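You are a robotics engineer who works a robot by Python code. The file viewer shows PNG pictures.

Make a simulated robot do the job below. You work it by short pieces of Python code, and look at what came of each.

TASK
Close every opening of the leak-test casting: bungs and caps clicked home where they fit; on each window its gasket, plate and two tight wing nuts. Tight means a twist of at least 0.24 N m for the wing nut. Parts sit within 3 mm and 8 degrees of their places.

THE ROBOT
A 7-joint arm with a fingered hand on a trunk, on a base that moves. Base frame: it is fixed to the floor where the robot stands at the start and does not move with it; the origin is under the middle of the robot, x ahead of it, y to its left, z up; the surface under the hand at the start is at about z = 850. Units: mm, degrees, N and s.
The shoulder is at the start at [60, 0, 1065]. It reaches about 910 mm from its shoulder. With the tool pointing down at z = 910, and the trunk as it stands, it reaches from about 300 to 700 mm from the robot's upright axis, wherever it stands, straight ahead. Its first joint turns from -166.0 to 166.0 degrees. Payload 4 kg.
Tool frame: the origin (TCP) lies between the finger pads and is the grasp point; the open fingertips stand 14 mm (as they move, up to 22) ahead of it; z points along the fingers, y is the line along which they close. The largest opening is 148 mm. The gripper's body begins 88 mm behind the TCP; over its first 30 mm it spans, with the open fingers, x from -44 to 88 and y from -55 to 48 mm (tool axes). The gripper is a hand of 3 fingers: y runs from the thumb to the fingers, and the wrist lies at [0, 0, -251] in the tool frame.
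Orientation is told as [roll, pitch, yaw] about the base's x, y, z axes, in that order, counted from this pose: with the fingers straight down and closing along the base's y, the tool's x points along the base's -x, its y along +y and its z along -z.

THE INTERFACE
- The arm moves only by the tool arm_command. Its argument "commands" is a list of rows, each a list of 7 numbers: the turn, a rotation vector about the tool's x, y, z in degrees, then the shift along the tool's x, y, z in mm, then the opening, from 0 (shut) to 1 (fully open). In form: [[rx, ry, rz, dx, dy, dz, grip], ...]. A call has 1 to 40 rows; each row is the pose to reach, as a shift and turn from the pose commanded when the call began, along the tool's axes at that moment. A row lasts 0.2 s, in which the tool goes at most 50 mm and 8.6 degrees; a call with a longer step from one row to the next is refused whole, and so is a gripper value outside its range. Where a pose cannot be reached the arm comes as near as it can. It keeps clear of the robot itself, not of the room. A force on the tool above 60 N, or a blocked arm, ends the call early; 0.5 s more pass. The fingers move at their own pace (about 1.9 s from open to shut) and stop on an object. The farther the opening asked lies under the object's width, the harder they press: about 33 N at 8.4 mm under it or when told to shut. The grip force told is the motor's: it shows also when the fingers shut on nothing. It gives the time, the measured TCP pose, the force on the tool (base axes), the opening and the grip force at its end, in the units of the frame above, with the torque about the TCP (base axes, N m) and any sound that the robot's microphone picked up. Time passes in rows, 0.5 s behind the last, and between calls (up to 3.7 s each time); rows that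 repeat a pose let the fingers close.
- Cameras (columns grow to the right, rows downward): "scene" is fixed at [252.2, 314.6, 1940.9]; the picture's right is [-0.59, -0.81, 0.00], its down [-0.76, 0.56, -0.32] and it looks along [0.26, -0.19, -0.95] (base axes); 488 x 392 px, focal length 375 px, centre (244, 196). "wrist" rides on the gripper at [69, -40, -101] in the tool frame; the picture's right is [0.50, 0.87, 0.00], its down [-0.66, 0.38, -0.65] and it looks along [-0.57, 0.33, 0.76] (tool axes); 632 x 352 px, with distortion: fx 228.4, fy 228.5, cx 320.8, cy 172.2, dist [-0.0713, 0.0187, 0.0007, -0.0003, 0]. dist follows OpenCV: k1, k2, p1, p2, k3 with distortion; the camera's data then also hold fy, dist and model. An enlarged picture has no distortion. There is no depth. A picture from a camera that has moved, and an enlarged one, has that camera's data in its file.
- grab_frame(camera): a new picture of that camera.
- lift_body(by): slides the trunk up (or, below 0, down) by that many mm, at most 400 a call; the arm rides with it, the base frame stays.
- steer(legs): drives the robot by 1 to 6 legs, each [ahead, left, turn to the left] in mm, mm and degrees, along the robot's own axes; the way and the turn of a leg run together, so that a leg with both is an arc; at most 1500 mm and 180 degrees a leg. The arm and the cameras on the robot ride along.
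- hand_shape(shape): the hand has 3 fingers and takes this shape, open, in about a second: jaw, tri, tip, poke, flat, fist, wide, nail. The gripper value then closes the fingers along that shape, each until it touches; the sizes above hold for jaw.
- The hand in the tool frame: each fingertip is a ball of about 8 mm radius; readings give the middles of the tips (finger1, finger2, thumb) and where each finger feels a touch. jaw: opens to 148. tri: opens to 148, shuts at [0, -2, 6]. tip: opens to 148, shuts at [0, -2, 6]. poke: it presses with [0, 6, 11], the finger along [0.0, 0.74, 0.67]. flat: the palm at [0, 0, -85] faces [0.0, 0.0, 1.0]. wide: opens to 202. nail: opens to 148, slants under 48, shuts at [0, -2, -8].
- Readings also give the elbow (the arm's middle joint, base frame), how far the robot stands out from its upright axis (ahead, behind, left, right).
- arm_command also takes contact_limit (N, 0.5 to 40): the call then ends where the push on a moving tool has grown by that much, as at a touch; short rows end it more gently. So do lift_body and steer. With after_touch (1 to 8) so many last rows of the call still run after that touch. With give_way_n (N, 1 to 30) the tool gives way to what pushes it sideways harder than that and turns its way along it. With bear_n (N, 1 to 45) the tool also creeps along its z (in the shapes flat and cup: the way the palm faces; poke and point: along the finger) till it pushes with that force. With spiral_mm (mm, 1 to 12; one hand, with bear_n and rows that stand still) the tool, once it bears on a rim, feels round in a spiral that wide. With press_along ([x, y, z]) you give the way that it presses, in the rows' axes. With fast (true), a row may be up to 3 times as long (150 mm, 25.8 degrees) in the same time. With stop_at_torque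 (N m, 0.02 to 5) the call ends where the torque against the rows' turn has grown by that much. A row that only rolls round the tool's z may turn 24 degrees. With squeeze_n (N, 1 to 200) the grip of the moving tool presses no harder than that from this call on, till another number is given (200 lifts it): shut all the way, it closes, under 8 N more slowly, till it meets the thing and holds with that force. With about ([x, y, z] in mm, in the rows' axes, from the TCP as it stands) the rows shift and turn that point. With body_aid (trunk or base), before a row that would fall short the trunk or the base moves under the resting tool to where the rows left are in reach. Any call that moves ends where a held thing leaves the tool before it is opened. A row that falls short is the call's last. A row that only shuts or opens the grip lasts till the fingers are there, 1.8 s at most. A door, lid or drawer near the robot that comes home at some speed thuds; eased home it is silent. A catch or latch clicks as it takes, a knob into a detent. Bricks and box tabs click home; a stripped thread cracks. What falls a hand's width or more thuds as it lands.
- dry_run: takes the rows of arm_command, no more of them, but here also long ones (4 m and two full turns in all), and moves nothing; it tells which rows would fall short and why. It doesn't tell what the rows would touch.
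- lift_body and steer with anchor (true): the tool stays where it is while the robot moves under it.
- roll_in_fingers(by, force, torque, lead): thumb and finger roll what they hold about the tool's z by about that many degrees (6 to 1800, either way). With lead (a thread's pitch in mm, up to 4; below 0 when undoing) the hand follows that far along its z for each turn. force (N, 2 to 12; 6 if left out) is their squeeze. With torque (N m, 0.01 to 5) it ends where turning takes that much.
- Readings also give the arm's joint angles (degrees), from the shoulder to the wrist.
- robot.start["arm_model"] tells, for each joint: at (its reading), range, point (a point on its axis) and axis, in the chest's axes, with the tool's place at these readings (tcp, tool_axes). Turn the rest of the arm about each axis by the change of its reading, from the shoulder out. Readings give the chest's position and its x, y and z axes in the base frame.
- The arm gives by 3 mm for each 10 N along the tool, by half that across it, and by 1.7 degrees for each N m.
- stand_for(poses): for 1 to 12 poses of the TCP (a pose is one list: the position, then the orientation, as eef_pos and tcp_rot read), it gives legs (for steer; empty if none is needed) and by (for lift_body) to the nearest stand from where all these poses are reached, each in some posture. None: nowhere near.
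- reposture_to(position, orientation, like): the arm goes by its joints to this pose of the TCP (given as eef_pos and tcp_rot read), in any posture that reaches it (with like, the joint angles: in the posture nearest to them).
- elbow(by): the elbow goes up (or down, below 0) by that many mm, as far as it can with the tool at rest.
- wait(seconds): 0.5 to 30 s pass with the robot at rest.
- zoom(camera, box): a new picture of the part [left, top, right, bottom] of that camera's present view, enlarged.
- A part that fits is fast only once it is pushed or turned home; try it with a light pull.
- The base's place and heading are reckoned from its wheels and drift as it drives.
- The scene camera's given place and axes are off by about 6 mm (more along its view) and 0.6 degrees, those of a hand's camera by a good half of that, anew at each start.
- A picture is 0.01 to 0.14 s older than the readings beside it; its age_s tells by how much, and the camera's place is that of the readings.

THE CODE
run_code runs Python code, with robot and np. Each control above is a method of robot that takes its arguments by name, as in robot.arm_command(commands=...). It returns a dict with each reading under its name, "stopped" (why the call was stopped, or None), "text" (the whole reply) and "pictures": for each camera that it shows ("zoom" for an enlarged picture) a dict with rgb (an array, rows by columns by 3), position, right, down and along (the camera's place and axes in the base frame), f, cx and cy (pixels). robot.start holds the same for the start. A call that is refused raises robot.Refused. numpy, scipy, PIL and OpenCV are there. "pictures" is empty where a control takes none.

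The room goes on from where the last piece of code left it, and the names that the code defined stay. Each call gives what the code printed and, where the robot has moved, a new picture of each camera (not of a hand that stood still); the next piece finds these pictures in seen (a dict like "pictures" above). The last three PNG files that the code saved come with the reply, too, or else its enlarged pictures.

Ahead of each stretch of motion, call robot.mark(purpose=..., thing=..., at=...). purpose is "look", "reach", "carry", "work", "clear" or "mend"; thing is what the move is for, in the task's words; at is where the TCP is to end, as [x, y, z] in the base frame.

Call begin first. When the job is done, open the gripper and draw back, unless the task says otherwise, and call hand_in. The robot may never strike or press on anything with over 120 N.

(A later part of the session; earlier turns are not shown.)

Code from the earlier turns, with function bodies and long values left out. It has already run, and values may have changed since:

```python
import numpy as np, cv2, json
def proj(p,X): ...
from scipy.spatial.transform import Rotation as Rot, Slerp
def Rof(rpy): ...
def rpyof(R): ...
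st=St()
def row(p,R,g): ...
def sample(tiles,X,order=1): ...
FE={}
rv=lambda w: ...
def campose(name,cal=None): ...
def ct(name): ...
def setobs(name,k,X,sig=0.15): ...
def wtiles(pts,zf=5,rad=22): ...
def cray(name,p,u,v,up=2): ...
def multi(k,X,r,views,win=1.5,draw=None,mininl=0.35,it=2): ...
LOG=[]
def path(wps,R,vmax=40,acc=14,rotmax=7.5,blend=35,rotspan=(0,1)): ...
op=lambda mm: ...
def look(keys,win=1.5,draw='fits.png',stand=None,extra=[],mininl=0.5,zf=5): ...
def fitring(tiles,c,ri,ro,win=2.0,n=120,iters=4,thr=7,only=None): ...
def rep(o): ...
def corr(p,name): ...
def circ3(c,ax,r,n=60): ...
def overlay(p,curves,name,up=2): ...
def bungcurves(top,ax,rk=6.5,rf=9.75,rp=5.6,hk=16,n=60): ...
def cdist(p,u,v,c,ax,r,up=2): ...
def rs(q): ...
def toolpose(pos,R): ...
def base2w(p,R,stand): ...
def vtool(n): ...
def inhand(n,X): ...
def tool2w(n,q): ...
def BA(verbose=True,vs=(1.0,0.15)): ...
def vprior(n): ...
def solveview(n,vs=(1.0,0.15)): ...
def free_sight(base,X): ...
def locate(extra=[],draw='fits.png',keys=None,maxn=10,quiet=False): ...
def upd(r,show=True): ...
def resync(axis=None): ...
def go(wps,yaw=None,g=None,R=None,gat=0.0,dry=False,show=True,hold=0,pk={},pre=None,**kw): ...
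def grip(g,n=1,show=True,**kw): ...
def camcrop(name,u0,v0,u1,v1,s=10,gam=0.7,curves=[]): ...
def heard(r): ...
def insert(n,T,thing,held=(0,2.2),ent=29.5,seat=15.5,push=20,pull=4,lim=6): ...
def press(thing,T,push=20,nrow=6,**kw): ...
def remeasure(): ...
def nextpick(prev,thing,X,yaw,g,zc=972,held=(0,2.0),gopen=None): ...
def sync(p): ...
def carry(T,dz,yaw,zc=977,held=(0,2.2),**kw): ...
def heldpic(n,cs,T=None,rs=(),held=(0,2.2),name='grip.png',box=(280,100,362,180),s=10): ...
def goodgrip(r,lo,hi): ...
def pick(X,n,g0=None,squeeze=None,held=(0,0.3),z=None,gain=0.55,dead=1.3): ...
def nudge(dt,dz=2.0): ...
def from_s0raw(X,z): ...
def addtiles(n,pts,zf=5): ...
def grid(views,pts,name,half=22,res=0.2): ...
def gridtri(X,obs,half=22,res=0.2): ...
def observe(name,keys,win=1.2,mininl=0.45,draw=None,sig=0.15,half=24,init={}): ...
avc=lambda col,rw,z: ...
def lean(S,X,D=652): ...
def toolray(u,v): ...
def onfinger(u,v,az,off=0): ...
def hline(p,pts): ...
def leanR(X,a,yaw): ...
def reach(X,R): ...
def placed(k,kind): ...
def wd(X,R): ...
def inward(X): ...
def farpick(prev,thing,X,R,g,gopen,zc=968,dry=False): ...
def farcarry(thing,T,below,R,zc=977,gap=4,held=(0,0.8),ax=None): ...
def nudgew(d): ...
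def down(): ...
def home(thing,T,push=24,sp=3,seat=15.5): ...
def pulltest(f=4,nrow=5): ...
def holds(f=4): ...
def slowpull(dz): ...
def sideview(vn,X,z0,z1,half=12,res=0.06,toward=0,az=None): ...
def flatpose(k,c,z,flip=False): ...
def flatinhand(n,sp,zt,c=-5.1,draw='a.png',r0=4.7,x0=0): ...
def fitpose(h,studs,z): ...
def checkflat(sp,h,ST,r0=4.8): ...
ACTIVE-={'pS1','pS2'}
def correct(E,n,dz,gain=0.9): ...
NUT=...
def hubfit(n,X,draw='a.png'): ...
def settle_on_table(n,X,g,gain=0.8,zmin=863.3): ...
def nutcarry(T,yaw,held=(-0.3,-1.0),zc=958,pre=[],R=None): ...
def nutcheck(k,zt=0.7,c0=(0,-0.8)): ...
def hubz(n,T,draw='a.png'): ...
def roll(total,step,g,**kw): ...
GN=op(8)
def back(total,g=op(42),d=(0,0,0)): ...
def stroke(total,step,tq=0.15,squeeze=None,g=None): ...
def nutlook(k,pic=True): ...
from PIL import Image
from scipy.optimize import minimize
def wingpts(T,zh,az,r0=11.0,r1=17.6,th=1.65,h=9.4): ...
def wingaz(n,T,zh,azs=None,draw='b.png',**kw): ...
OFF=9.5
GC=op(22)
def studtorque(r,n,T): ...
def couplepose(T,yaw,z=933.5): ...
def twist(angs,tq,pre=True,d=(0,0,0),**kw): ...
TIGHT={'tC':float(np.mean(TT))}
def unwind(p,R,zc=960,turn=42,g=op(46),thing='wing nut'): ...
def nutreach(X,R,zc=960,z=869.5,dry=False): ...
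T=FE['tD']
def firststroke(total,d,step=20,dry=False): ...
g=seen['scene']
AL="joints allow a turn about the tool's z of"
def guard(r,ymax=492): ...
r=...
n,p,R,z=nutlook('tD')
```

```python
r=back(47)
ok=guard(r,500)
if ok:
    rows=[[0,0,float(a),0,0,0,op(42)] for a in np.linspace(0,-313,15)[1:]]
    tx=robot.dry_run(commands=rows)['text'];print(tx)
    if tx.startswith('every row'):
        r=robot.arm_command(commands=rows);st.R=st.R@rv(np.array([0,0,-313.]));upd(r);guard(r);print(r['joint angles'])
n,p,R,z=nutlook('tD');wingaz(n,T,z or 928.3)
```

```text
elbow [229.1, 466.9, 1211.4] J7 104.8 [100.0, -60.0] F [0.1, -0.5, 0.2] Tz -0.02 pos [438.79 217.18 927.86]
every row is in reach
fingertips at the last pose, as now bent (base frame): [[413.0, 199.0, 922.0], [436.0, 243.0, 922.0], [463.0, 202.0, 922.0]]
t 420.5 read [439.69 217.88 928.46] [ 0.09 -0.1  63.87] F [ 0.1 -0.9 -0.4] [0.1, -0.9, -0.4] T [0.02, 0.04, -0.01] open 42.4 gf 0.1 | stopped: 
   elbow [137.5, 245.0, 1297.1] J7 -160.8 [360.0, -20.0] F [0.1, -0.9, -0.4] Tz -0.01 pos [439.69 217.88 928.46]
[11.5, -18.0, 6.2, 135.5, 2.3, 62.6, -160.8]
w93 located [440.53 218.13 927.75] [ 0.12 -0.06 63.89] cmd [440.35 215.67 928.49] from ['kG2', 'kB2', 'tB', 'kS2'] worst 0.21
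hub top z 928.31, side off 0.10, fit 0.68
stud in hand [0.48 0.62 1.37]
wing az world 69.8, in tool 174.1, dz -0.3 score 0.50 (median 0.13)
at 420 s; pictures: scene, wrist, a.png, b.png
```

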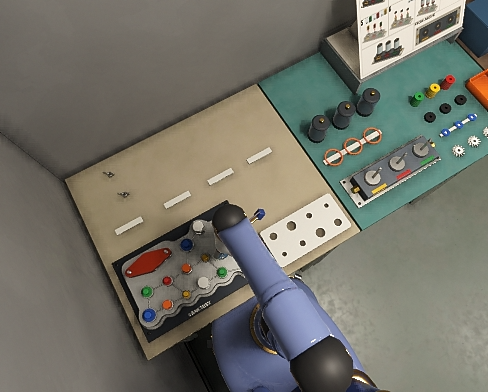

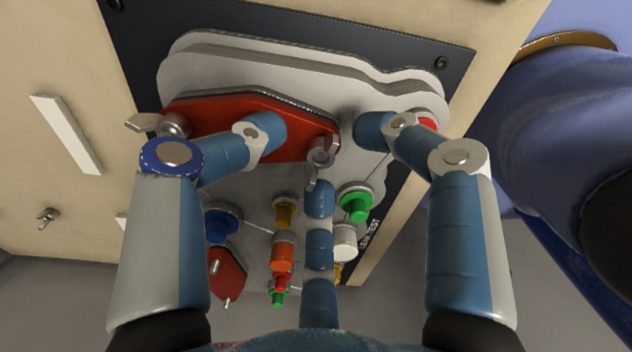

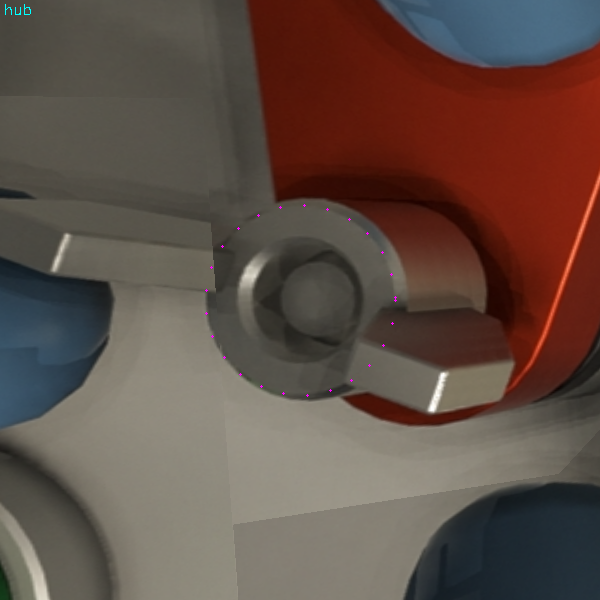

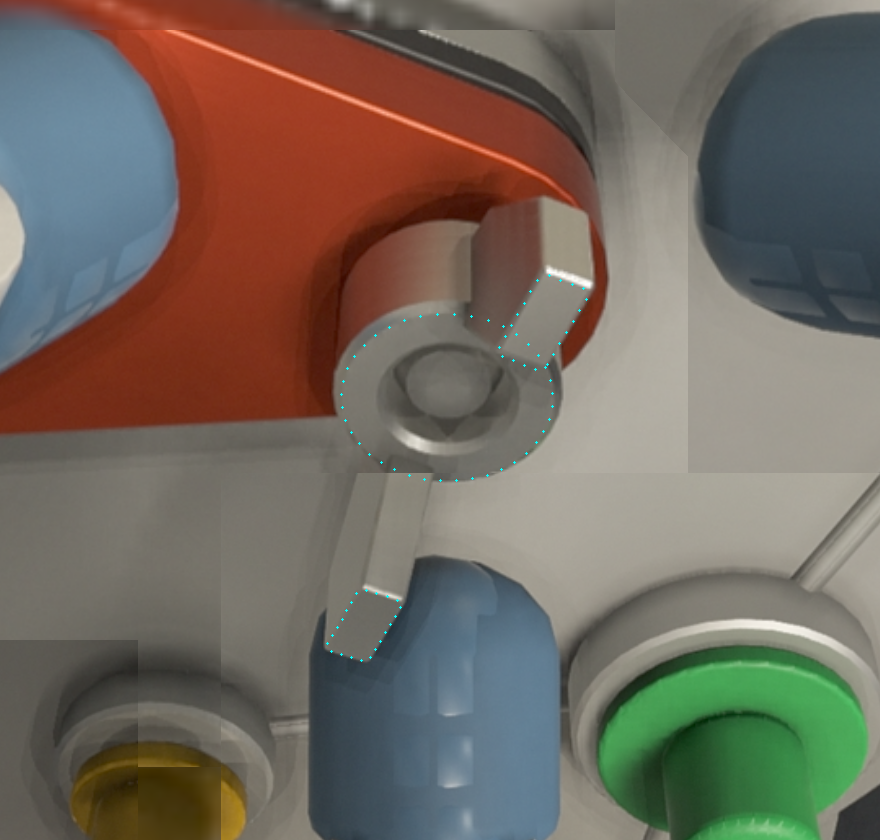

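```python
ok=True
for i in range(3):
    if i:
        r=back(300);ok=guard(r,300)
        if not ok: break
    r=stroke(300,20,squeeze=9);ok=guard(r,475)
    n,p,R,z=nutlook('tD');wingaz(n,T,z or 928.3-1.04*(i+1))
    if not ok: break
```

```text
t 425.0 read [439.09 216.38 926.76] [ -0.01   0.01 123.27] F [ 0.  -5.   0.1] [0.0, -5.0, 0.1] T [-0.01, -0.01, 0.05] open 17.4 gf 9.1 | stopped: 
    {'touch': [[5.9, 2.6, 3.3], [-10.5, 3.2, 4.9], [-1.9, -8.5, 5.0]]}
   elbow [142.8, 306.4, 1288.2] J7 127.5 [0.0, -360.0] F [0.0, -5.0, 0.1] Tz 0.05 pos [439.09 216.38 926.76]
w94 located [438.88 217.08 926.74] [ -0.    -0.   123.27] cmd [440.35 215.67 928.49] from ['kR2', 'kB2', 'kG2', 'kS2', 'h4', 'h3', 'kG1', 'kB1'] worst 0.31
hub top z 927.17, side off 0.00, fit 0.46
stud in hand [-0.27 -1.23  0.35]
wing az world 130.5, in tool 172.8, dz -0.5 score 0.56 (median 0.16)
   elbow [133.7, 190.3, 1293.8] J7 -148.9 [360.0, -90.0] F [0.0, 0.2, 0.7] Tz -0.02 pos [440.19 216.08 928.06]
t 434.6 read [439.29 218.88 926.86] [ -0.01   0.01 123.17] F [1.7 3.  0.1] [1.7, 3.0, 0.1] T [0.02, 0.03, 0.07] open 13.6 gf 8.7 | stopped: 
    {'touch': [[7.5, 4.1, 5.7], [-7.2, 5.8, 5.0], [2.9, -8.7, 5.2]]}
   elbow [146.6, 304.5, 1287.9] J7 128.3 [0.0, -360.0] F [1.7, 3.0, 0.1] Tz 0.07 pos [439.29 218.88 926.86]
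w95 located [439.59 219.17 925.62] [ -0.11  -0.07 123.29] cmd [440.35 215.67 928.49] from ['kB2', 'kG2', 'h4', 'h3', 'kG1', 'kB1', 'kR2', 'kS2'] worst 0.25
hub top z 926.09, side off 0.05, fit 0.55
stud in hand [ 1.09  0.51 -0.76]
wing az world 3.0, in tool 120.3, dz -0.9 score 0.50 (median 0.17)
   elbow [138.5, 190.0, 1293.9] J7 -148.7 [360.0, -90.0] F [-0.4, -0.5, 0.4] Tz 0.02 pos [440.39 216.88 929.26]
t 443.2 read [440.49 217.28 927.46] [ -0.11  -0.09 122.97] F [5.  0.  0.1] [5.0, 0.0, 0.1] T [0.01, 0.01, 0.04] open 15.3 gf 9.5 | stopped: 
    {'touch': [[7.5, 6.6, 5.1], [-7.2, 4.9, 5.1], [0.5, -8.3, 5.2]]}
   elbow [144.3, 300.7, 1291.2] J7 128.5 [10.0, -360.0] F [5.0, 0.0, 0.1] Tz 0.04 pos [440.49 217.28 927.46]
w96 located [440.17 218.3  926.5 ] [ -0.05  -0.12 122.94] cmd [440.35 215.67 928.49] from ['kB2', 'kR2', 'kG2', 'h4', 'h3', 'kS2', 'kG1', 'kB1'] worst 0.25
hub top z 924.98, side off 0.01, fit 0.47
stud in hand [0.05 0.52 0.11]
wing az world 67.8, in tool 55.2, dz -0.3 score 0.45 (median 0.16)
at 443 s; pictures: scene, wrist, a.png, b.png
```

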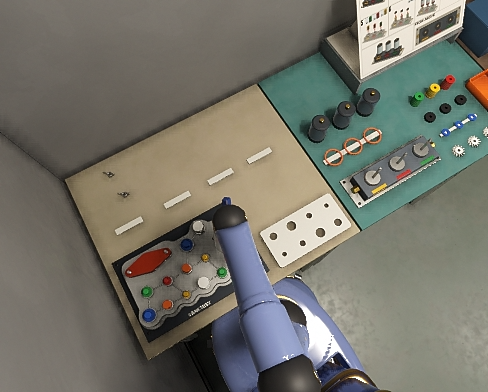

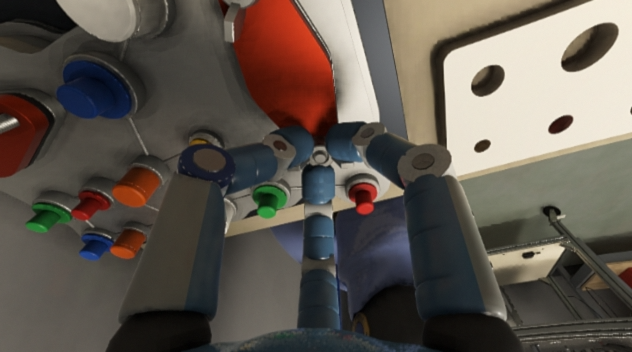

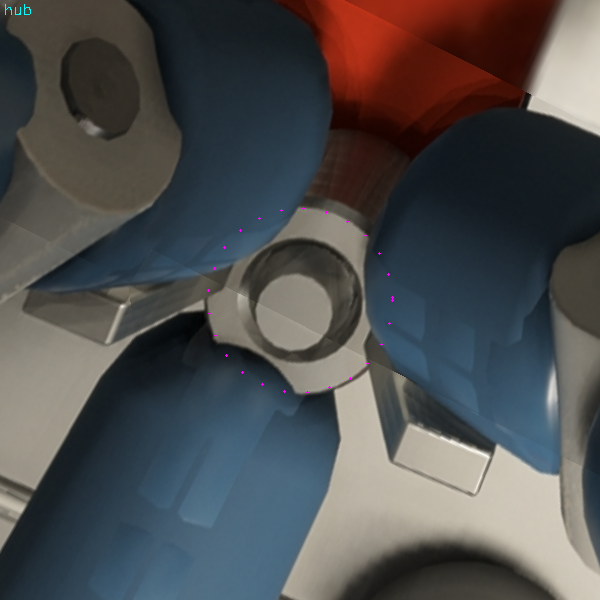

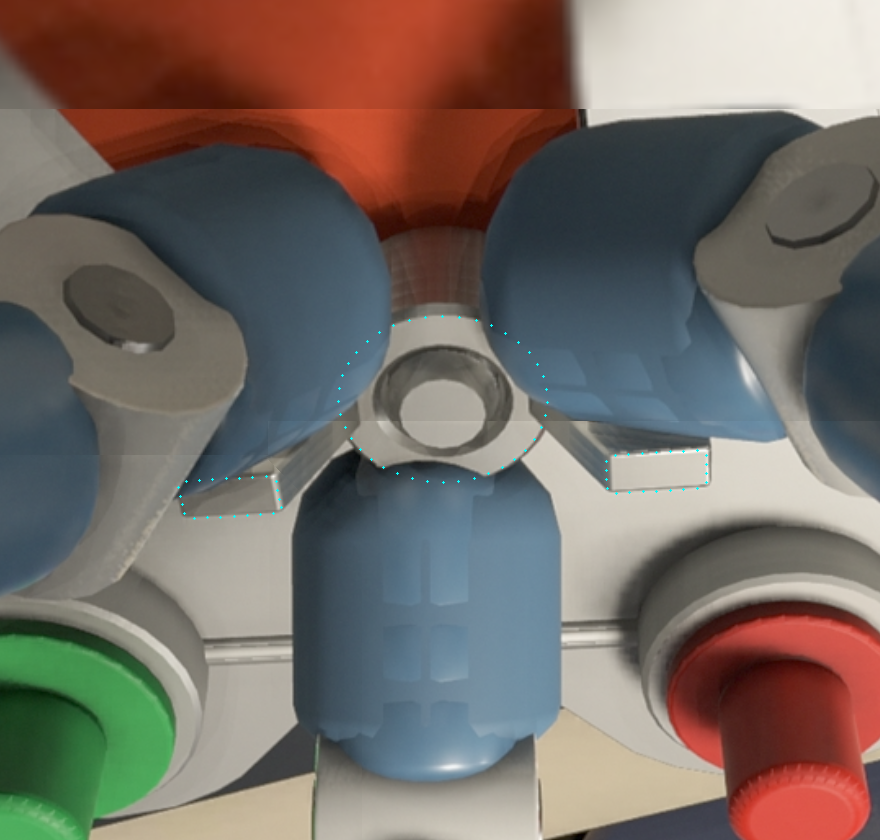

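```python
def offv(phi): return OFF*np.array([np.cos(np.radians(phi)),np.sin(np.radians(phi)),0])
def backto(total,phi,T,z=933.3,corr=(0,0,0),g=op(46)):
    """open, wind back, and in the last rows bring the stud between two fingers"""
    N=int(np.ceil((total-24)/23.5));angs=np.linspace(0,-(total-24),N+1)[1:] if total>24 else []
    Re=st.R@rv(np.array([0,0,-float(total)]));Q=np.array([st.p[0],st.p[1],z])+np.array(corr,float)-Re@offv(phi)
    dt=st.R.T@(Q-st.p);a0=-(total-24) if total>24 else 0
    rows=[[0,0,0,0,0,0,float(g)]]+[[0,0,float(a),0,0,0,float(g)] for a in angs]+[[0,0,float(a0+(-total-a0)*k/3),*map(float,dt*f),float(g)] for k,f in((1,0.2),(2,0.65),(3,1))]
    r=robot.arm_command(commands=rows);st.p,st.R,st.g=Q,Re,g;st.phi=phi;return upd(r)
def twist(angs,tq,pre=True,d=(0,0,0),**kw):
    d=[float(v) for v in d];o=offv(st.phi)
    rows=([[0,0,0,0,0,0,float(GC)]] if pre else [])+[[0,0,float(a),*d,float(GC)] for a in angs]
    y0=rpyof(st.R)[2];C=st.p+st.R@(o+d)
    r=robot.arm_command(commands=rows,about=[float(v) for v in o],stop_at_torque=tq,squeeze_n=200,**kw);st.g=GC;upd(r)
    if r['stopped']:
        done=(y0-rpyof(st.mR)[2])%360
        if done>angs[-1]+25: done-=360
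        print('turned',round(done,1));st.p=st.m.copy();st.R=st.mR.copy()
    else: st.R=st.R@rv(np.array([0,0,float(angs[-1])]));st.p=C-st.R@o
    print(r['fingertips'],r['joint angles'][6])
    return r
r=backto(300,210,T,z=934.0);guard(r)
n,p,R,z=nutlook('tD');wingaz(n,T,z or 925.0);print('want stud in hand',offv(210))
```

```text
t 448.3 read [431.89 214.88 934.96] [-0.01 -0.1  63.67] F [-0.4 -0.3  0.4] [-0.4, -0.3, 0.4] T [-0.03, -0.01, 0.0] open 45.3 gf 0.1 | stopped: 
   elbow [123.0, 186.5, 1290.0] J7 -148.5 [250.0, -100.0] F [-0.4, -0.3, 0.4] Tz 0.0 pos [431.89 214.88 934.96]
w97 located [432.24 214.12 934.12] [ 0.03 -0.12 63.72] cmd [432.47 210.36 934.  ] from ['kG2', 'kB2', 'kR1'] worst 0.11
hub top z 925.14, side off 0.01, fit 0.62
stud in hand [-6.77 -5.04  7.75]
wing az world 66.8, in tool 177.0, dz -0.3 score 0.38 (median 0.13)
want stud in hand [-8.23 -4.75  0.  ]
at 448 s; pictures: scene, wrist, a.png, b.png
```

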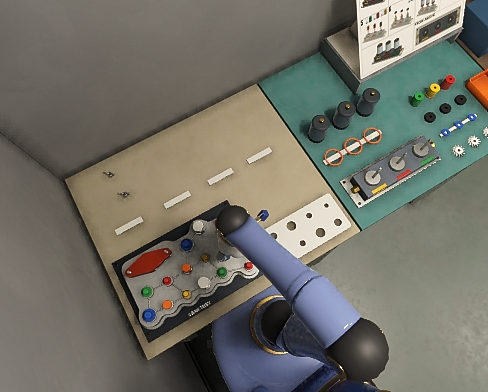

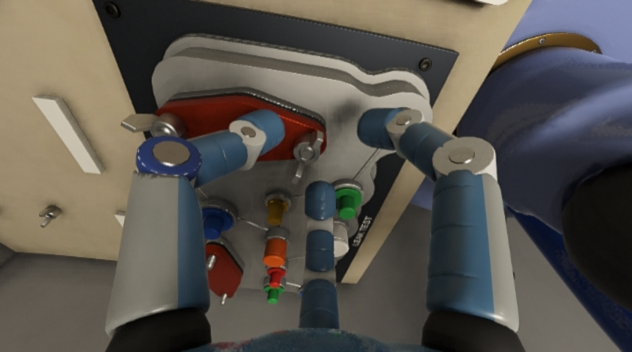

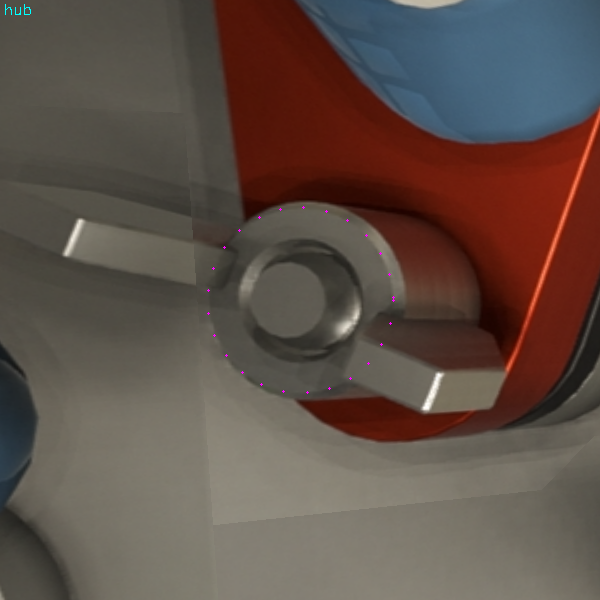

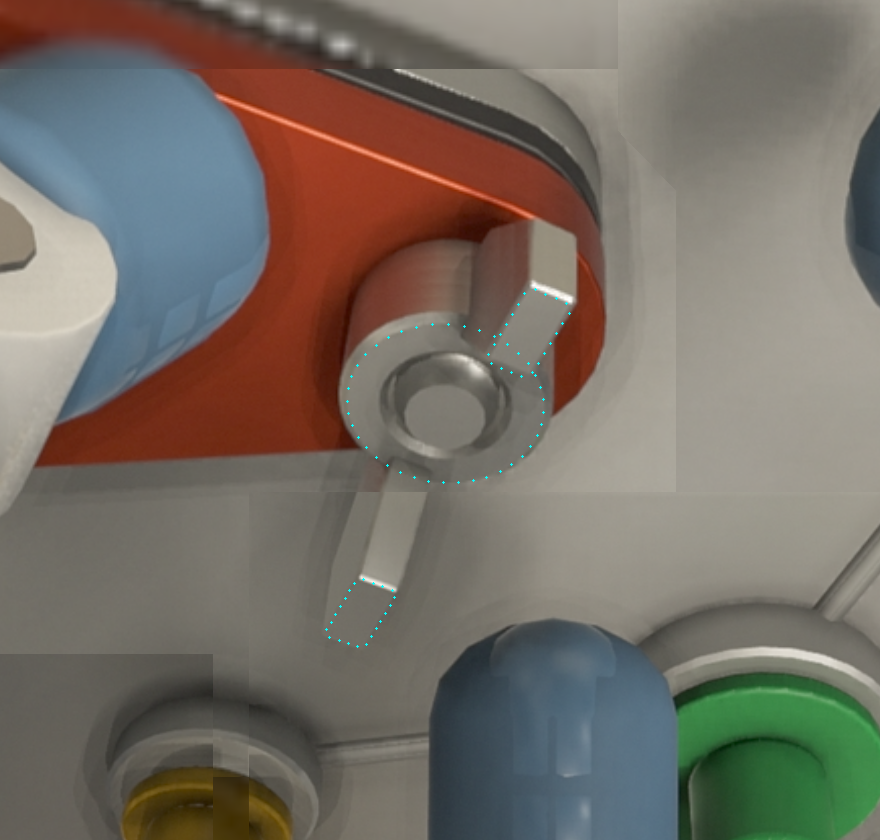

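```python
r=twist(np.linspace(0,300,39)[1:],0.28,d=(0.7,-0.1,0.6));guard(r)
n,p,R,z=nutlook('tD');wingaz(n,T,z or 924.2);print('torque about stud',studtorque(r,n,T))
```

```text
t 457.2 read [439.18 208.58 932.86] [ -0.11  -0.39 123.57] F [-0.4  3.7 -1.7] [-0.4, 3.7, -1.7] T [0.05, -0.02, 0.2] open 23.4 gf 0.0 | stopped: 
    {'touch': [None, [-19.5, 8.3, 3.9], [2.3, -15.7, 5.8]]}
[[15.9, 9.2, 6.3], [-16.2, 11.4, 5.9], [-0.3, -20.0, 6.3]] 126.1
   elbow [147.7, 301.2, 1291.4] J7 126.1 [110.0, -360.0] F [-0.4, 3.7, -1.7] Tz 0.2 pos [439.18 208.58 932.86]
w98 located [439.69 209.29 932.08] [ -0.07  -0.29 123.64] cmd [440.8  205.52 933.4 ] from ['kB2', 'kG2', 'h4', 'h3', 'kR2', 'kG1', 'kB1', 'kS2'] worst 0.31
hub top z 924.12, side off 0.01, fit 0.70
stud in hand [-7.16 -4.87  5.74]
wing az world 162.2, in tool 141.4, dz -0.5 score 0.36 (median 0.15)
torque about stud 0.19625979610428257
at 457 s; pictures: scene, wrist, a.png, b.png
```

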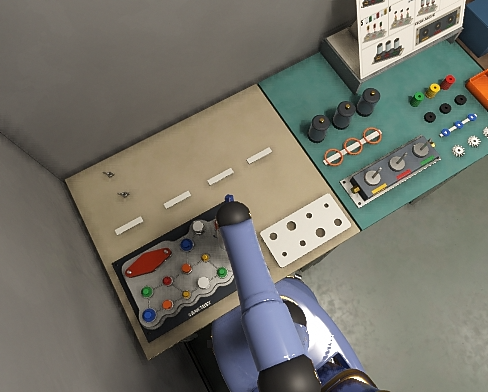

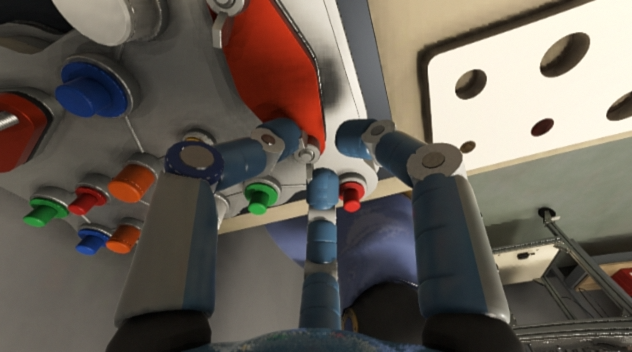

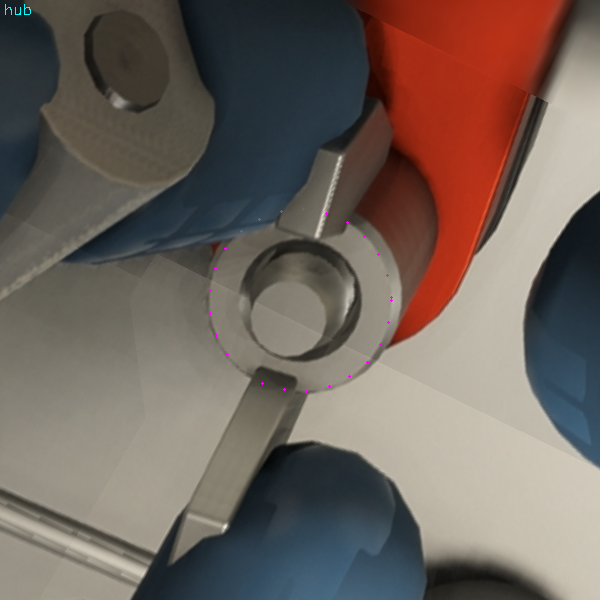

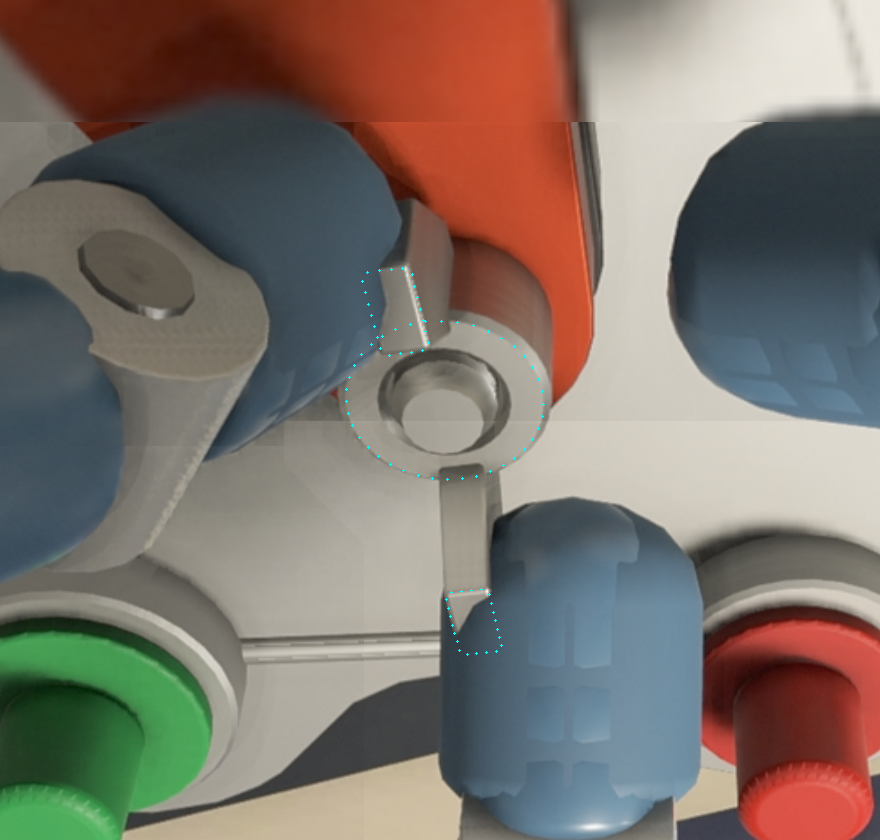

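```python
r=twist(np.arange(4,37,4),0.13,pre=False);guard(r)
n,p,R,z=nutlook('tD',pic=False);wingaz(n,T,z or 924.2);TT=[studtorque(r,n,T)]
for i in range(2):
    r=robot.wait(seconds=0.5);upd(r,False);TT.append(studtorque(r,n,T))
print(np.round(TT,3),np.mean(TT),r.get('touch'),[(L['t'],L[k]) for L in LOG[-12:] for k in L if 'sound' in k])
n,p,R,z=nutlook('tD',pic=False);wingaz(n,T,z or 924.2)
```

```text
t 459.8 read [436.88 209.68 932.36] [ -0.11  -0.2  103.47] F [ 1.1  1.2 -1.3] [1.1, 1.2, -1.3] T [0.01, -0.01, 0.28] open 22.7 gf 0.0 | stopped: stopped in row 6: the torque grew by the amount asked; the commanded pose is now the measured one
    {'touch': [None, [-19.9, 7.9, 2.8], [3.1, -15.8, 6.1]]}
turned 20.5
[[15.9, 9.2, 6.3], [-15.2, 10.1, 5.8], [-0.3, -20.0, 6.3]] 125.8
   elbow [184.5, 398.6, 1257.8] J7 125.8 [90.0, -90.0] F [1.1, 1.2, -1.3] Tz 0.28 pos [436.88 209.68 932.36]
w99 located [436.49 210.27 932.04] [ -0.08  -0.25 103.45] cmd [436.88 209.68 932.36] from ['h4', 'kG2', 'kB2', 'kL2', 'tB', 'tA', 'kR2'] worst 0.17
hub top z 924.15, side off 0.03, fit 0.67
stud in hand [-6.71 -4.96  5.69]
wing az world 137.2, in tool 146.2, dz -0.7 score 0.34 (median 0.15)
[0.28 0.34 0.38] 0.3312729172153892 [None, [-19.6, 8.2, 3.9], [3.7, -15.8, 5.7]] []
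w100 located [436.45 210.22 932.13] [ -0.05  -0.27 103.57] cmd [436.88 209.68 932.36] from ['kR2', 'h4', 'kG2', 'kB2', 'kL2', 'tB', 'tA'] worst 0.14
hub top z 924.15, side off 0.02, fit 0.65
stud in hand [-6.73 -5.03  5.78]
wing az world 137.0, in tool 146.6, dz -0.7 score 0.35 (median 0.15)
at 461 s; pictures: scene, wrist, b.png
```

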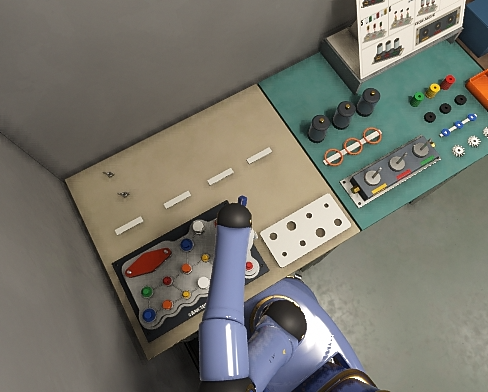

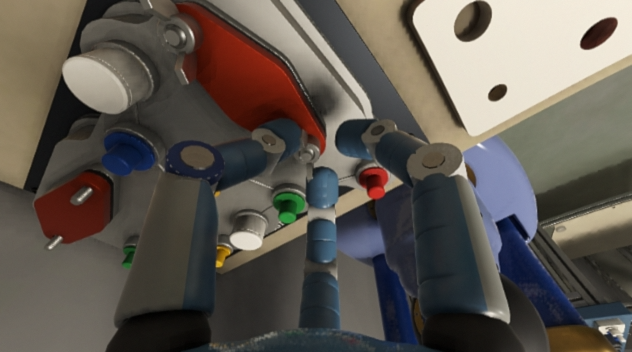

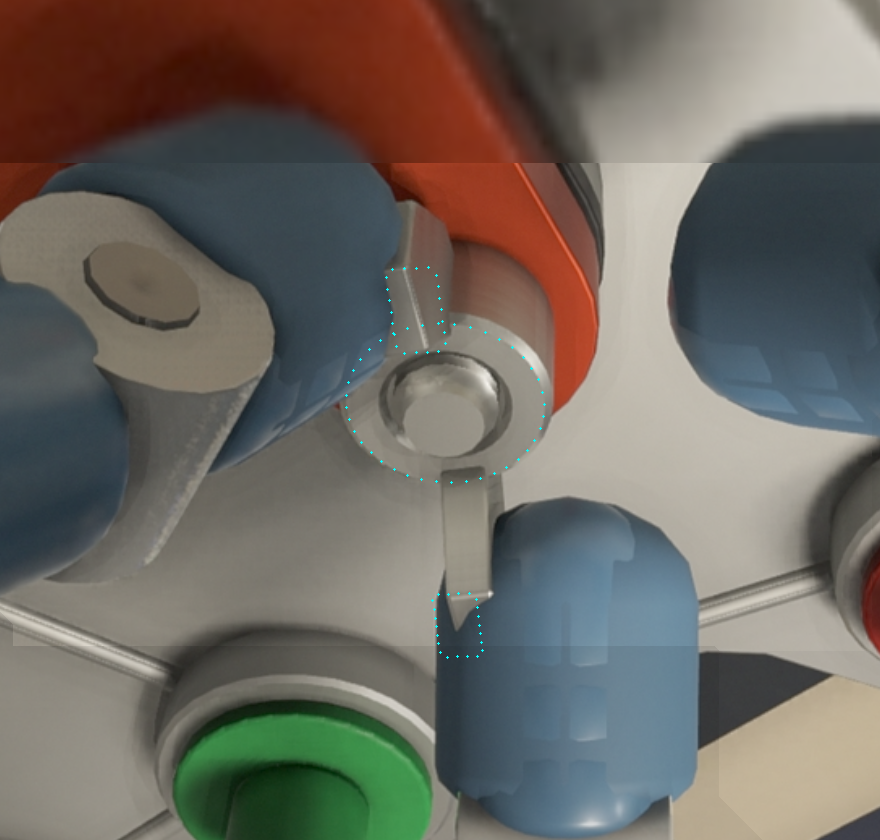

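```python
TIGHT['tD']=float(np.mean(TT))
def unwind(p,R,zc=960,turn=42,g=op(46),thing='wing nut'):
    """off the wings about the stud's axis, then straight up with the fingers opening"""
    st.p=(st.p+p+st.m)/3;st.R=Rot.from_matrix([st.R,R,st.mR]).mean().as_matrix();o=offv(st.phi)
    C=st.p+st.R@o;y0=rpyof(st.R)[2];rows=[]
    for a,h,gg in[(7,0,GC),(14.5,0,GC),(22,0.1,g),(29,0.4,g),(36,0.8,g),(turn,1,g)]:
        Rr=Rof([0,0,y0+a]);P=C-Rr@o;P[2]=C[2]+h*(zc-C[2]);rows.append(row(P,Rr,gg))
    robot.mark(purpose='clear',thing=thing,at=[float(v) for v in P])
    r=robot.arm_command(commands=rows);st.p,st.R,st.g=P,Rr,g;return upd(r)
r=unwind(p,R);guard(r)
ACTIVE.discard('tD')
n,p,R=locate(extra=[T+[0,0,2]],draw=None,keys=ACTIVE-{'kY2'});hubz(n,T,draw=None);wingaz(n,T,924.2)
st.p=st.p+0.4*(p-st.p)
if not r['stopped']:
    X,az=NUT['nB']
    r=nutreach(X,Rof([0,0,az-180]));guard(r);print(r['joint angles'])
    n,p,R=locate(extra=[X],draw=None,keys=ACTIVE-{'kY2'})
    f=hubfit(n,X);print(f['c'],f['r'],f['inl'],inhand(n,f['c']));wingaz(n,f['c'],864.0,draw=None)
```

```text
t 462.7 read [442.98 208.28 962.46] [ -0.01   0.11 145.27] F [-0.5 -0.4  0.7] [-0.5, -0.4, 0.7] T [0.03, 0.03, 0.0] open 45.5 gf 0.0 | stopped: 
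   elbow [179.3, 394.7, 1258.4] J7 86.1 [130.0, 0.0] F [-0.5, -0.4, 0.7] Tz 0.0 pos [442.98 208.28 962.46]
w101 located [442.64 209.43 961.5 ] [  0.07   0.12 145.26] cmd [443.53 210.37 960.  ] from ['kS2', 'h4', 'kR1', 'h3', 'kR2'] worst 0.12
hub top z 924.36, side off 0.05, fit 0.83
wing az world 144.5, in tool 0.8, dz -0.2 score 0.57 (median 0.12)
wrist distance 615 every row is in reach
t 466.9 read [777.38 381.42 869.63] [  -0.29    0.11 -125.03] F [ 0.2  0.  -0.4] [0.2, 0.0, -0.4] T [-0.01, 0.0, 0.02] open 45.3 gf 0.0 | stopped: 
   elbow [452.4, 393.0, 1130.5] J7 27.8 [150.0, -210.0] F [0.2, 0.0, -0.4] Tz 0.02 pos [777.38 381.42 869.63]
[140.6, -57.5, 122.5, 58.6, 45.8, 84.1, 27.8]
w102 located [777.61 381.12 869.83] [  -0.26    0.03 -125.04] cmd [778.45 384.77 869.5 ] from [] worst 0.00
[778.65 385.03 864.  ] 7.360239482517645 0.7958333333333333 [ 3.8  -1.37  5.84]
wing az world 56.0, in tool 179.0, dz -0.7 score 0.55 (median 0.11)
at 467 s; pictures: scene, wrist, b.png, a.png
```

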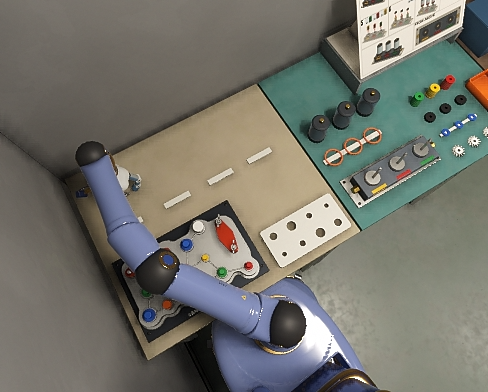

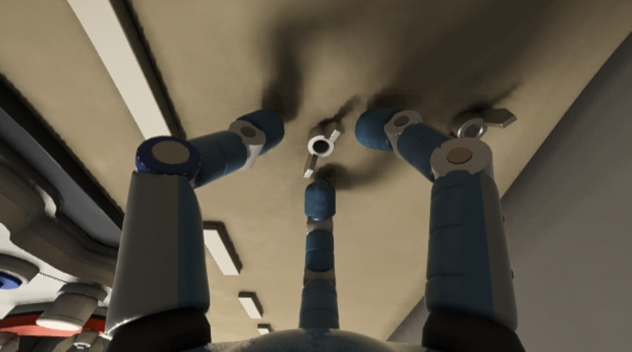

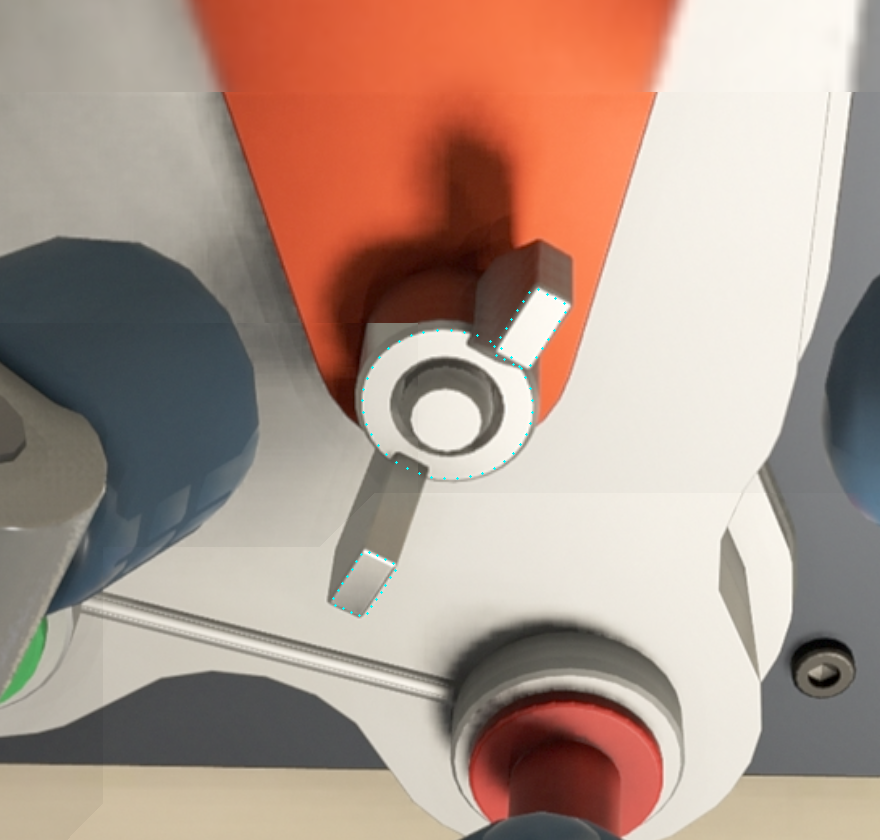

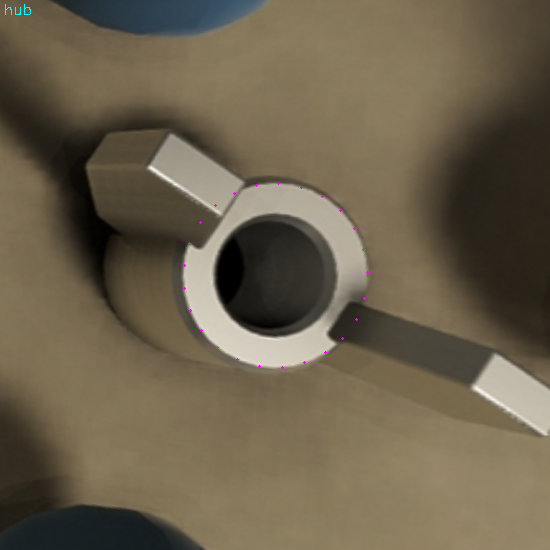

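```python
AM=robot.start['arm_model'];q0=np.array(AM['at']);AP=np.array(AM['point']);AX=np.array(AM['axis']);AX/=np.linalg.norm(AX,axis=1)[:,None];RNG=np.array(AM['range'])
CH=np.array([145.0,230.7,964.5])+[2.1,2.8,0]
def fk(q):
    Rr=np.eye(3);t=np.zeros(3);pts=[];axs=[]
    for i in range(7):
        pts.append(Rr@AP[i]+t);axs.append(Rr@AX[i])
        Ri=Rot.from_rotvec(AX[i]*np.radians(q[i]-q0[i])).as_matrix();t=t+Rr@(AP[i]-Ri@AP[i]);Rr=Rr@Ri
    return Rr@np.array(AM['tcp'])+t+CH,Rr@np.array(AM['tool_axes']).T,np.array(pts)+CH,np.array(axs)
def ikstep(q,P,Rr,it=30):
    q=np.array(q,float)
    for _ in range(it):
        p_,R_,pts,axs=fk(q);e=np.r_[(P-p_)/1000,Rot.from_matrix(Rr@R_.T).as_rotvec()]
        if np.abs(e).max()<1e-5: break
        J=np.r_[np.cross(axs,(p_-pts)/1000).T,axs.T];dq=J.T@np.linalg.solve(J@J.T+1e-5*np.eye(6),e)
        s=min(1,0.05/np.abs(dq).max());q+=np.degrees(dq*s)
    return q
def simulate(q,poses):
    out=[]
    for P,Rr,*_ in poses: q=ikstep(q,P,Rr);out.append(np.r_[q,fk(q)[2][3]])
    return np.array(out)
np.set_printoptions(suppress=True,precision=1,linewidth=160)
for L in LOG[-3:]:
    p_,R_,pts,_=fk(L['joint angles']);print(L['joint angles'],p_,L['eef_pos'],pts[3],L['elbow'])
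# replay the last reach
keep=(st.p.copy(),st.R.copy());qa=LOG[-2]['joint angles'];st.p,st.R=fk(qa)[0],fk(qa)[1]
Q=keep[0];u=inward(Q);S=simulate(qa,path([Q+u*70+[0,0,86],Q+u*6+[0,0,42],Q],keep[1],blend=40,rotspan=(0,0.8),acc=10));print(S[::3],S[-1])
st.p,st.R=keep
Tb=FE['tB'];Q=Tb+[0,0,15]
S=simulate(LOG[-1]['joint angles'],path([[st.p[0],st.p[1],958],[Q[0],Q[1],958],Q],Rof([0,0,50]),blend=25,vmax=30,acc=7,rotspan=(0.1,0.92)));print(S[::4],S[-1])
```

```text
[73.6, -34.0, 47.6, 135.5, 26.2, 71.1, 125.7] [437.  210.7 932.2] [434.8, 206.7, 932.1] [ 185.7  402.  1257.6] [184.5, 398.6, 1257.8]
[72.3, -33.6, 45.4, 130.6, 24.0, 75.6, 86.1] [443.4 210.2 961.1] [440.9, 205.4, 962.1] [ 181.8  398.4 1259.3] [179.3, 394.7, 1258.4]
[140.6, -57.5, 122.5, 58.6, 45.8, 84.1, 27.8] [778.2 383.6 869.2] [775.2, 378.7, 869.2] [ 454.2  396.4 1129.1] [452.4, 393.0, 1130.5]
[[  72.2  -33.    46.3  130.1   24.    75.3   85.9  182.7  395.7 1260.8]
 [  72.9  -24.6   58.2  123.    21.9   71.8   83.9  200.8  359.8 1278.7]
 [  98.2  -13.    97.2  109.9   13.8   69.    80.2  254.5  307.3 1291.7]
 [ 121.4  -26.5  117.1   93.5   24.2   75.1   55.7  320.7  357.2 1258.7]
 [ 135.3  -38.4  128.5   73.2   29.4   81.7   37.3  388.4  372.7 1214.4]
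 [ 144.3  -50.7  134.2   57.7   33.9   83.3   32.8  447.   373.4 1158.4]
 [ 144.6  -53.1  135.1   58.6   35.    80.1   32.3  454.2  377.2 1146.1]] [ 144.6  -53.1  135.1   58.6   35.    80.1   32.3  454.2  377.2 1146.1]
[[ 140.4  -57.4  122.4   58.4   45.7   84.1   27.9  453.4  397.  1129.6]
 [ 141.7  -55.9  121.9   54.1   44.7   88.5   28.3  453.6  388.5 1137.4]
 [ 144.6  -52.6  125.6   48.1   40.3   93.5    2.1  452.8  371.7 1152.2]
 [ 137.1  -42.9  127.5   64.3   32.7   86.8  -28.3  406.8  379.1 1196.1]
 [ 131.4  -33.   130.6   78.4   24.8   79.7  -55.3  362.3  367.6 1234. ]
 [ 127.4  -23.1  134.6   90.    16.9   74.   -79.6  322.5  341.2 1264.2]
 [ 124.7  -13.6  138.8  100.     9.5   70.  -102.2  287.1  306.6 1285.5]
 [ 122.1   -4.7  142.5  108.9    3.1   67.4 -120.7  255.8  269.1 1297.9]
 [ 121.4   -3.7  142.8  112.7    2.5   64.4 -119.6  252.4  265.  1298.8]] [ 121.4   -3.7  142.8  112.7    2.5   64.4 -119.6  252.4  265.  1298.8]
at 467 s; pictures: none, as the robot has not moved
```

```python
np.set_printoptions(suppress=True,precision=2,linewidth=160)
r=settle_on_table(n,f['c'],op(34),gain=0.7)
r=grip(GN,squeeze_n=9);print(r['fingertips']);guard(r)
n,p,R=locate(extra=[st.p],draw=None,keys=ACTIVE-{'kY2'})
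f=hubfit(n,tool2w(n,[0,-0.8,1.0]));print(f['c'],f['r'],f['inl'],inhand(n,f['c']))
wingaz(n,f['c'],f['c'][2])
```

```text
t 468.5 read [779.78 384.72 865.83] [  -0.29    0.11 -125.03] F [-0.3 -0.1  2.1] [-0.3, -0.1, 2.1] T [-0.01, 0.06, -0.05] open 34.6 gf 0.1 | stopped: stopped in row 5: the force on the tool changed by as much as was asked; the commanded pose now lies on the ro
    {'touch': [None, [-19.2, 15.5, 15.4], [-1.0, -27.0, 14.9]]}
t 469.6 read [779.88 384.72 865.33] [  -0.29    0.11 -125.03] F [-0.35  0.09  0.95] [-0.1, 0.1, -0.9] T [0.0, -0.03, 0.05] open 16.9 gf 9.3 | stopped: 
    {'touch': [[7.6, 3.0, 4.4], [-8.0, 4.0, 4.2], [-1.8, -9.5, 5.5]]}
[[11.5, 6.7, 3.7], [-12.3, 8.3, 3.8], [0.6, -14.3, 5.2]]
   elbow [454.7, 390.9, 1127.1] J7 28.2 [150.0, -210.0] F [-0.1, 0.1, -0.9] Tz 0.05 pos [779.88 384.72 865.33]
w103 located [779.86 384.48 864.81] [  -0.25    0.05 -125.  ] cmd [779.06 386.11 865.3 ] from [] worst 0.00
[778.76 383.78 863.82] 7.514179215756091 0.5375 [-1.2  -0.49  1.  ]
wing az world 61.0, in tool 174.0, dz 0.0 score 0.41 (median 0.16)
at 470 s; pictures: scene, wrist, a.png, b.png
```

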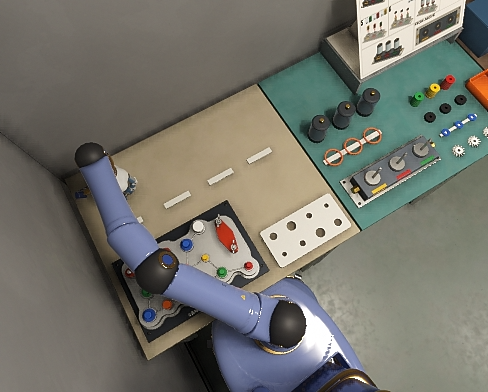

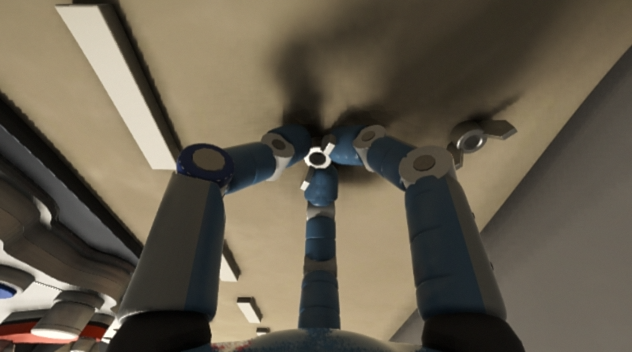

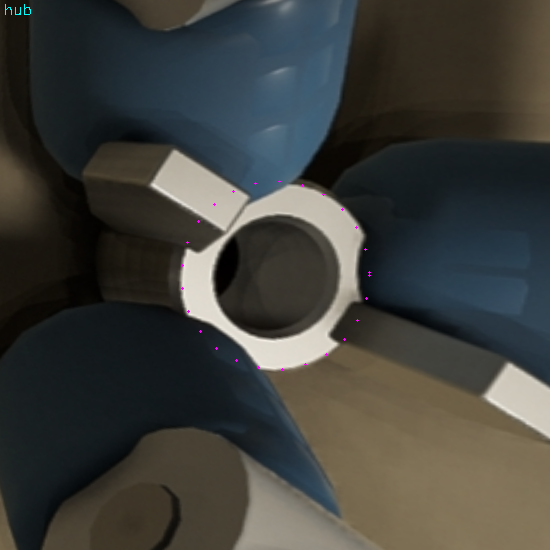

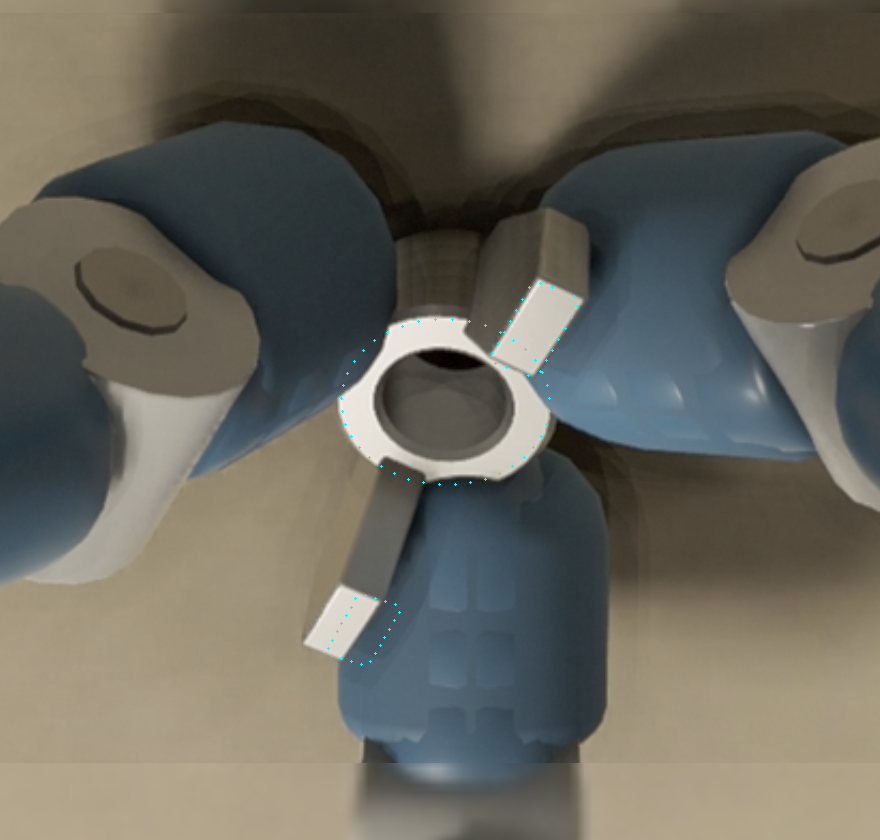

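```python
def nutmodel():
    P=[];N=[]
    for a in np.radians(np.arange(0,360,10)):
        u=np.array([np.cos(a),np.sin(a),0])
        if abs(u[1])>0.3: P.append(7.35*u);N.append(u)
        P.append(4.8*u);N.append(u)
    Pw,Nw=wingpts([0,0,0],0,0,h=9.15)
    return np.r_[np.array(P),Pw],np.r_[np.array(N),Nw]
def nutpose(n,c,az,draw='b.png',tilt0=(0,0)):
    tl=ct(n);P0,N0=nutmodel();o=tl[0]['position'];ray=(c-o)/np.linalg.norm(c-o)
    e1=np.cross(ray,[0,0,1]);e1/=np.linalg.norm(e1);e2=np.cross(ray,e1)
    def pose(x): return c+x[0]*e1+x[1]*e2+3*x[2]*ray,Rot.from_rotvec([4*x[3],4*x[4],0],degrees=True).as_matrix()@Rot.from_euler('z',az+4*x[5],degrees=True).as_matrix()
    def sc(x,w):
        C,Rn=pose(x);P=C+P0@Rn.T;N=N0@Rn.T
        a=sample(tl,P+w*N)[0].astype(float).mean(-1);b=sample(tl,P-w*N)[0].astype(float).mean(-1)
        return -np.sqrt(np.abs(a-b)/(a+b+20)).mean()
    res=[];rs=np.random.RandomState(0)
    for k in range(6):
        x=np.r_[0,0,0,tilt0[0]/4,tilt0[1]/4,0]+(rs.randn(6)*[0.15,0.15,0.3,0.7,0.7,0.7] if k else 0)
        for w in(0.6,0.3,0.14):
            x=minimize(sc,x,args=(w,),method='Nelder-Mead',options=dict(initial_simplex=np.r_[[x],x+np.eye(6)*w*0.9],maxfev=260,xatol=0.02,fatol=1e-4)).x
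        res.append((sc(x,0.14),x))
    res.sort(key=lambda a:a[0])
    for s,x in res[:3]:
        C,Rn=pose(x);print('  score %.3f'%-s,'hub',C,'in hand',inhand(n,C),'axis',Rn[:,2],'tilt %.1f'%np.degrees(np.arccos(Rn[2,2])),'az %.1f'%(az+4*x[5]))
    C,Rn=pose(res[0][1])
    if draw:
        b=tl[-1];u,v=proj(dict(b,dist=None,f=228.4,fy=228.4,cx=320.8,cy=172.2),C[None])[0];u=int(u);v=int(v)
        Image.fromarray(camcrop(n,u-50,v-50,u+50,v+45,s=9,curves=[C+P0@Rn.T,circ3(C-11.1*Rn[:,2],Rn[:,2],7.7,40)])).save(draw)
    return C,Rn
import time;t0=time.time()
nutpose('w102',np.array([778.65,385.03,864.]),56.0,draw=None);print(time.time()-t0)
C,Rn=nutpose(n,f['c'],56.0,draw='a.png')
```

```text
score 0.534 hub [778.64 384.98 863.93] in hand [ 3.76 -1.35  5.91] axis [-0.01  0.01  1.  ] tilt 1.0 az 55.7
  score 0.534 hub [778.64 385.   863.94] in hand [ 3.77 -1.36  5.89] axis [-0.01  0.01  1.  ] tilt 1.0 az 55.7
  score 0.534 hub [778.62 384.83 863.72] in hand [ 3.62 -1.28  6.11] axis [-0.01  0.01  1.  ] tilt 1.0 az 55.7
5.08119535446167
  score 0.552 hub [778.74 384.52 864.92] in hand [-0.6  -0.94 -0.1 ] axis [-0.07  0.04  1.  ] tilt 4.7 az 57.7
  score 0.548 hub [778.7  384.24 864.54] in hand [-0.85 -0.81  0.28] axis [-0.06  0.05  1.  ] tilt 4.6 az 57.5
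  score 0.548 hub [778.7  384.17 864.45] in hand [-0.91 -0.78  0.36] axis [-0.06  0.05  1.  ] tilt 4.6 az 57.5
at 470 s; pictures: a.png
```

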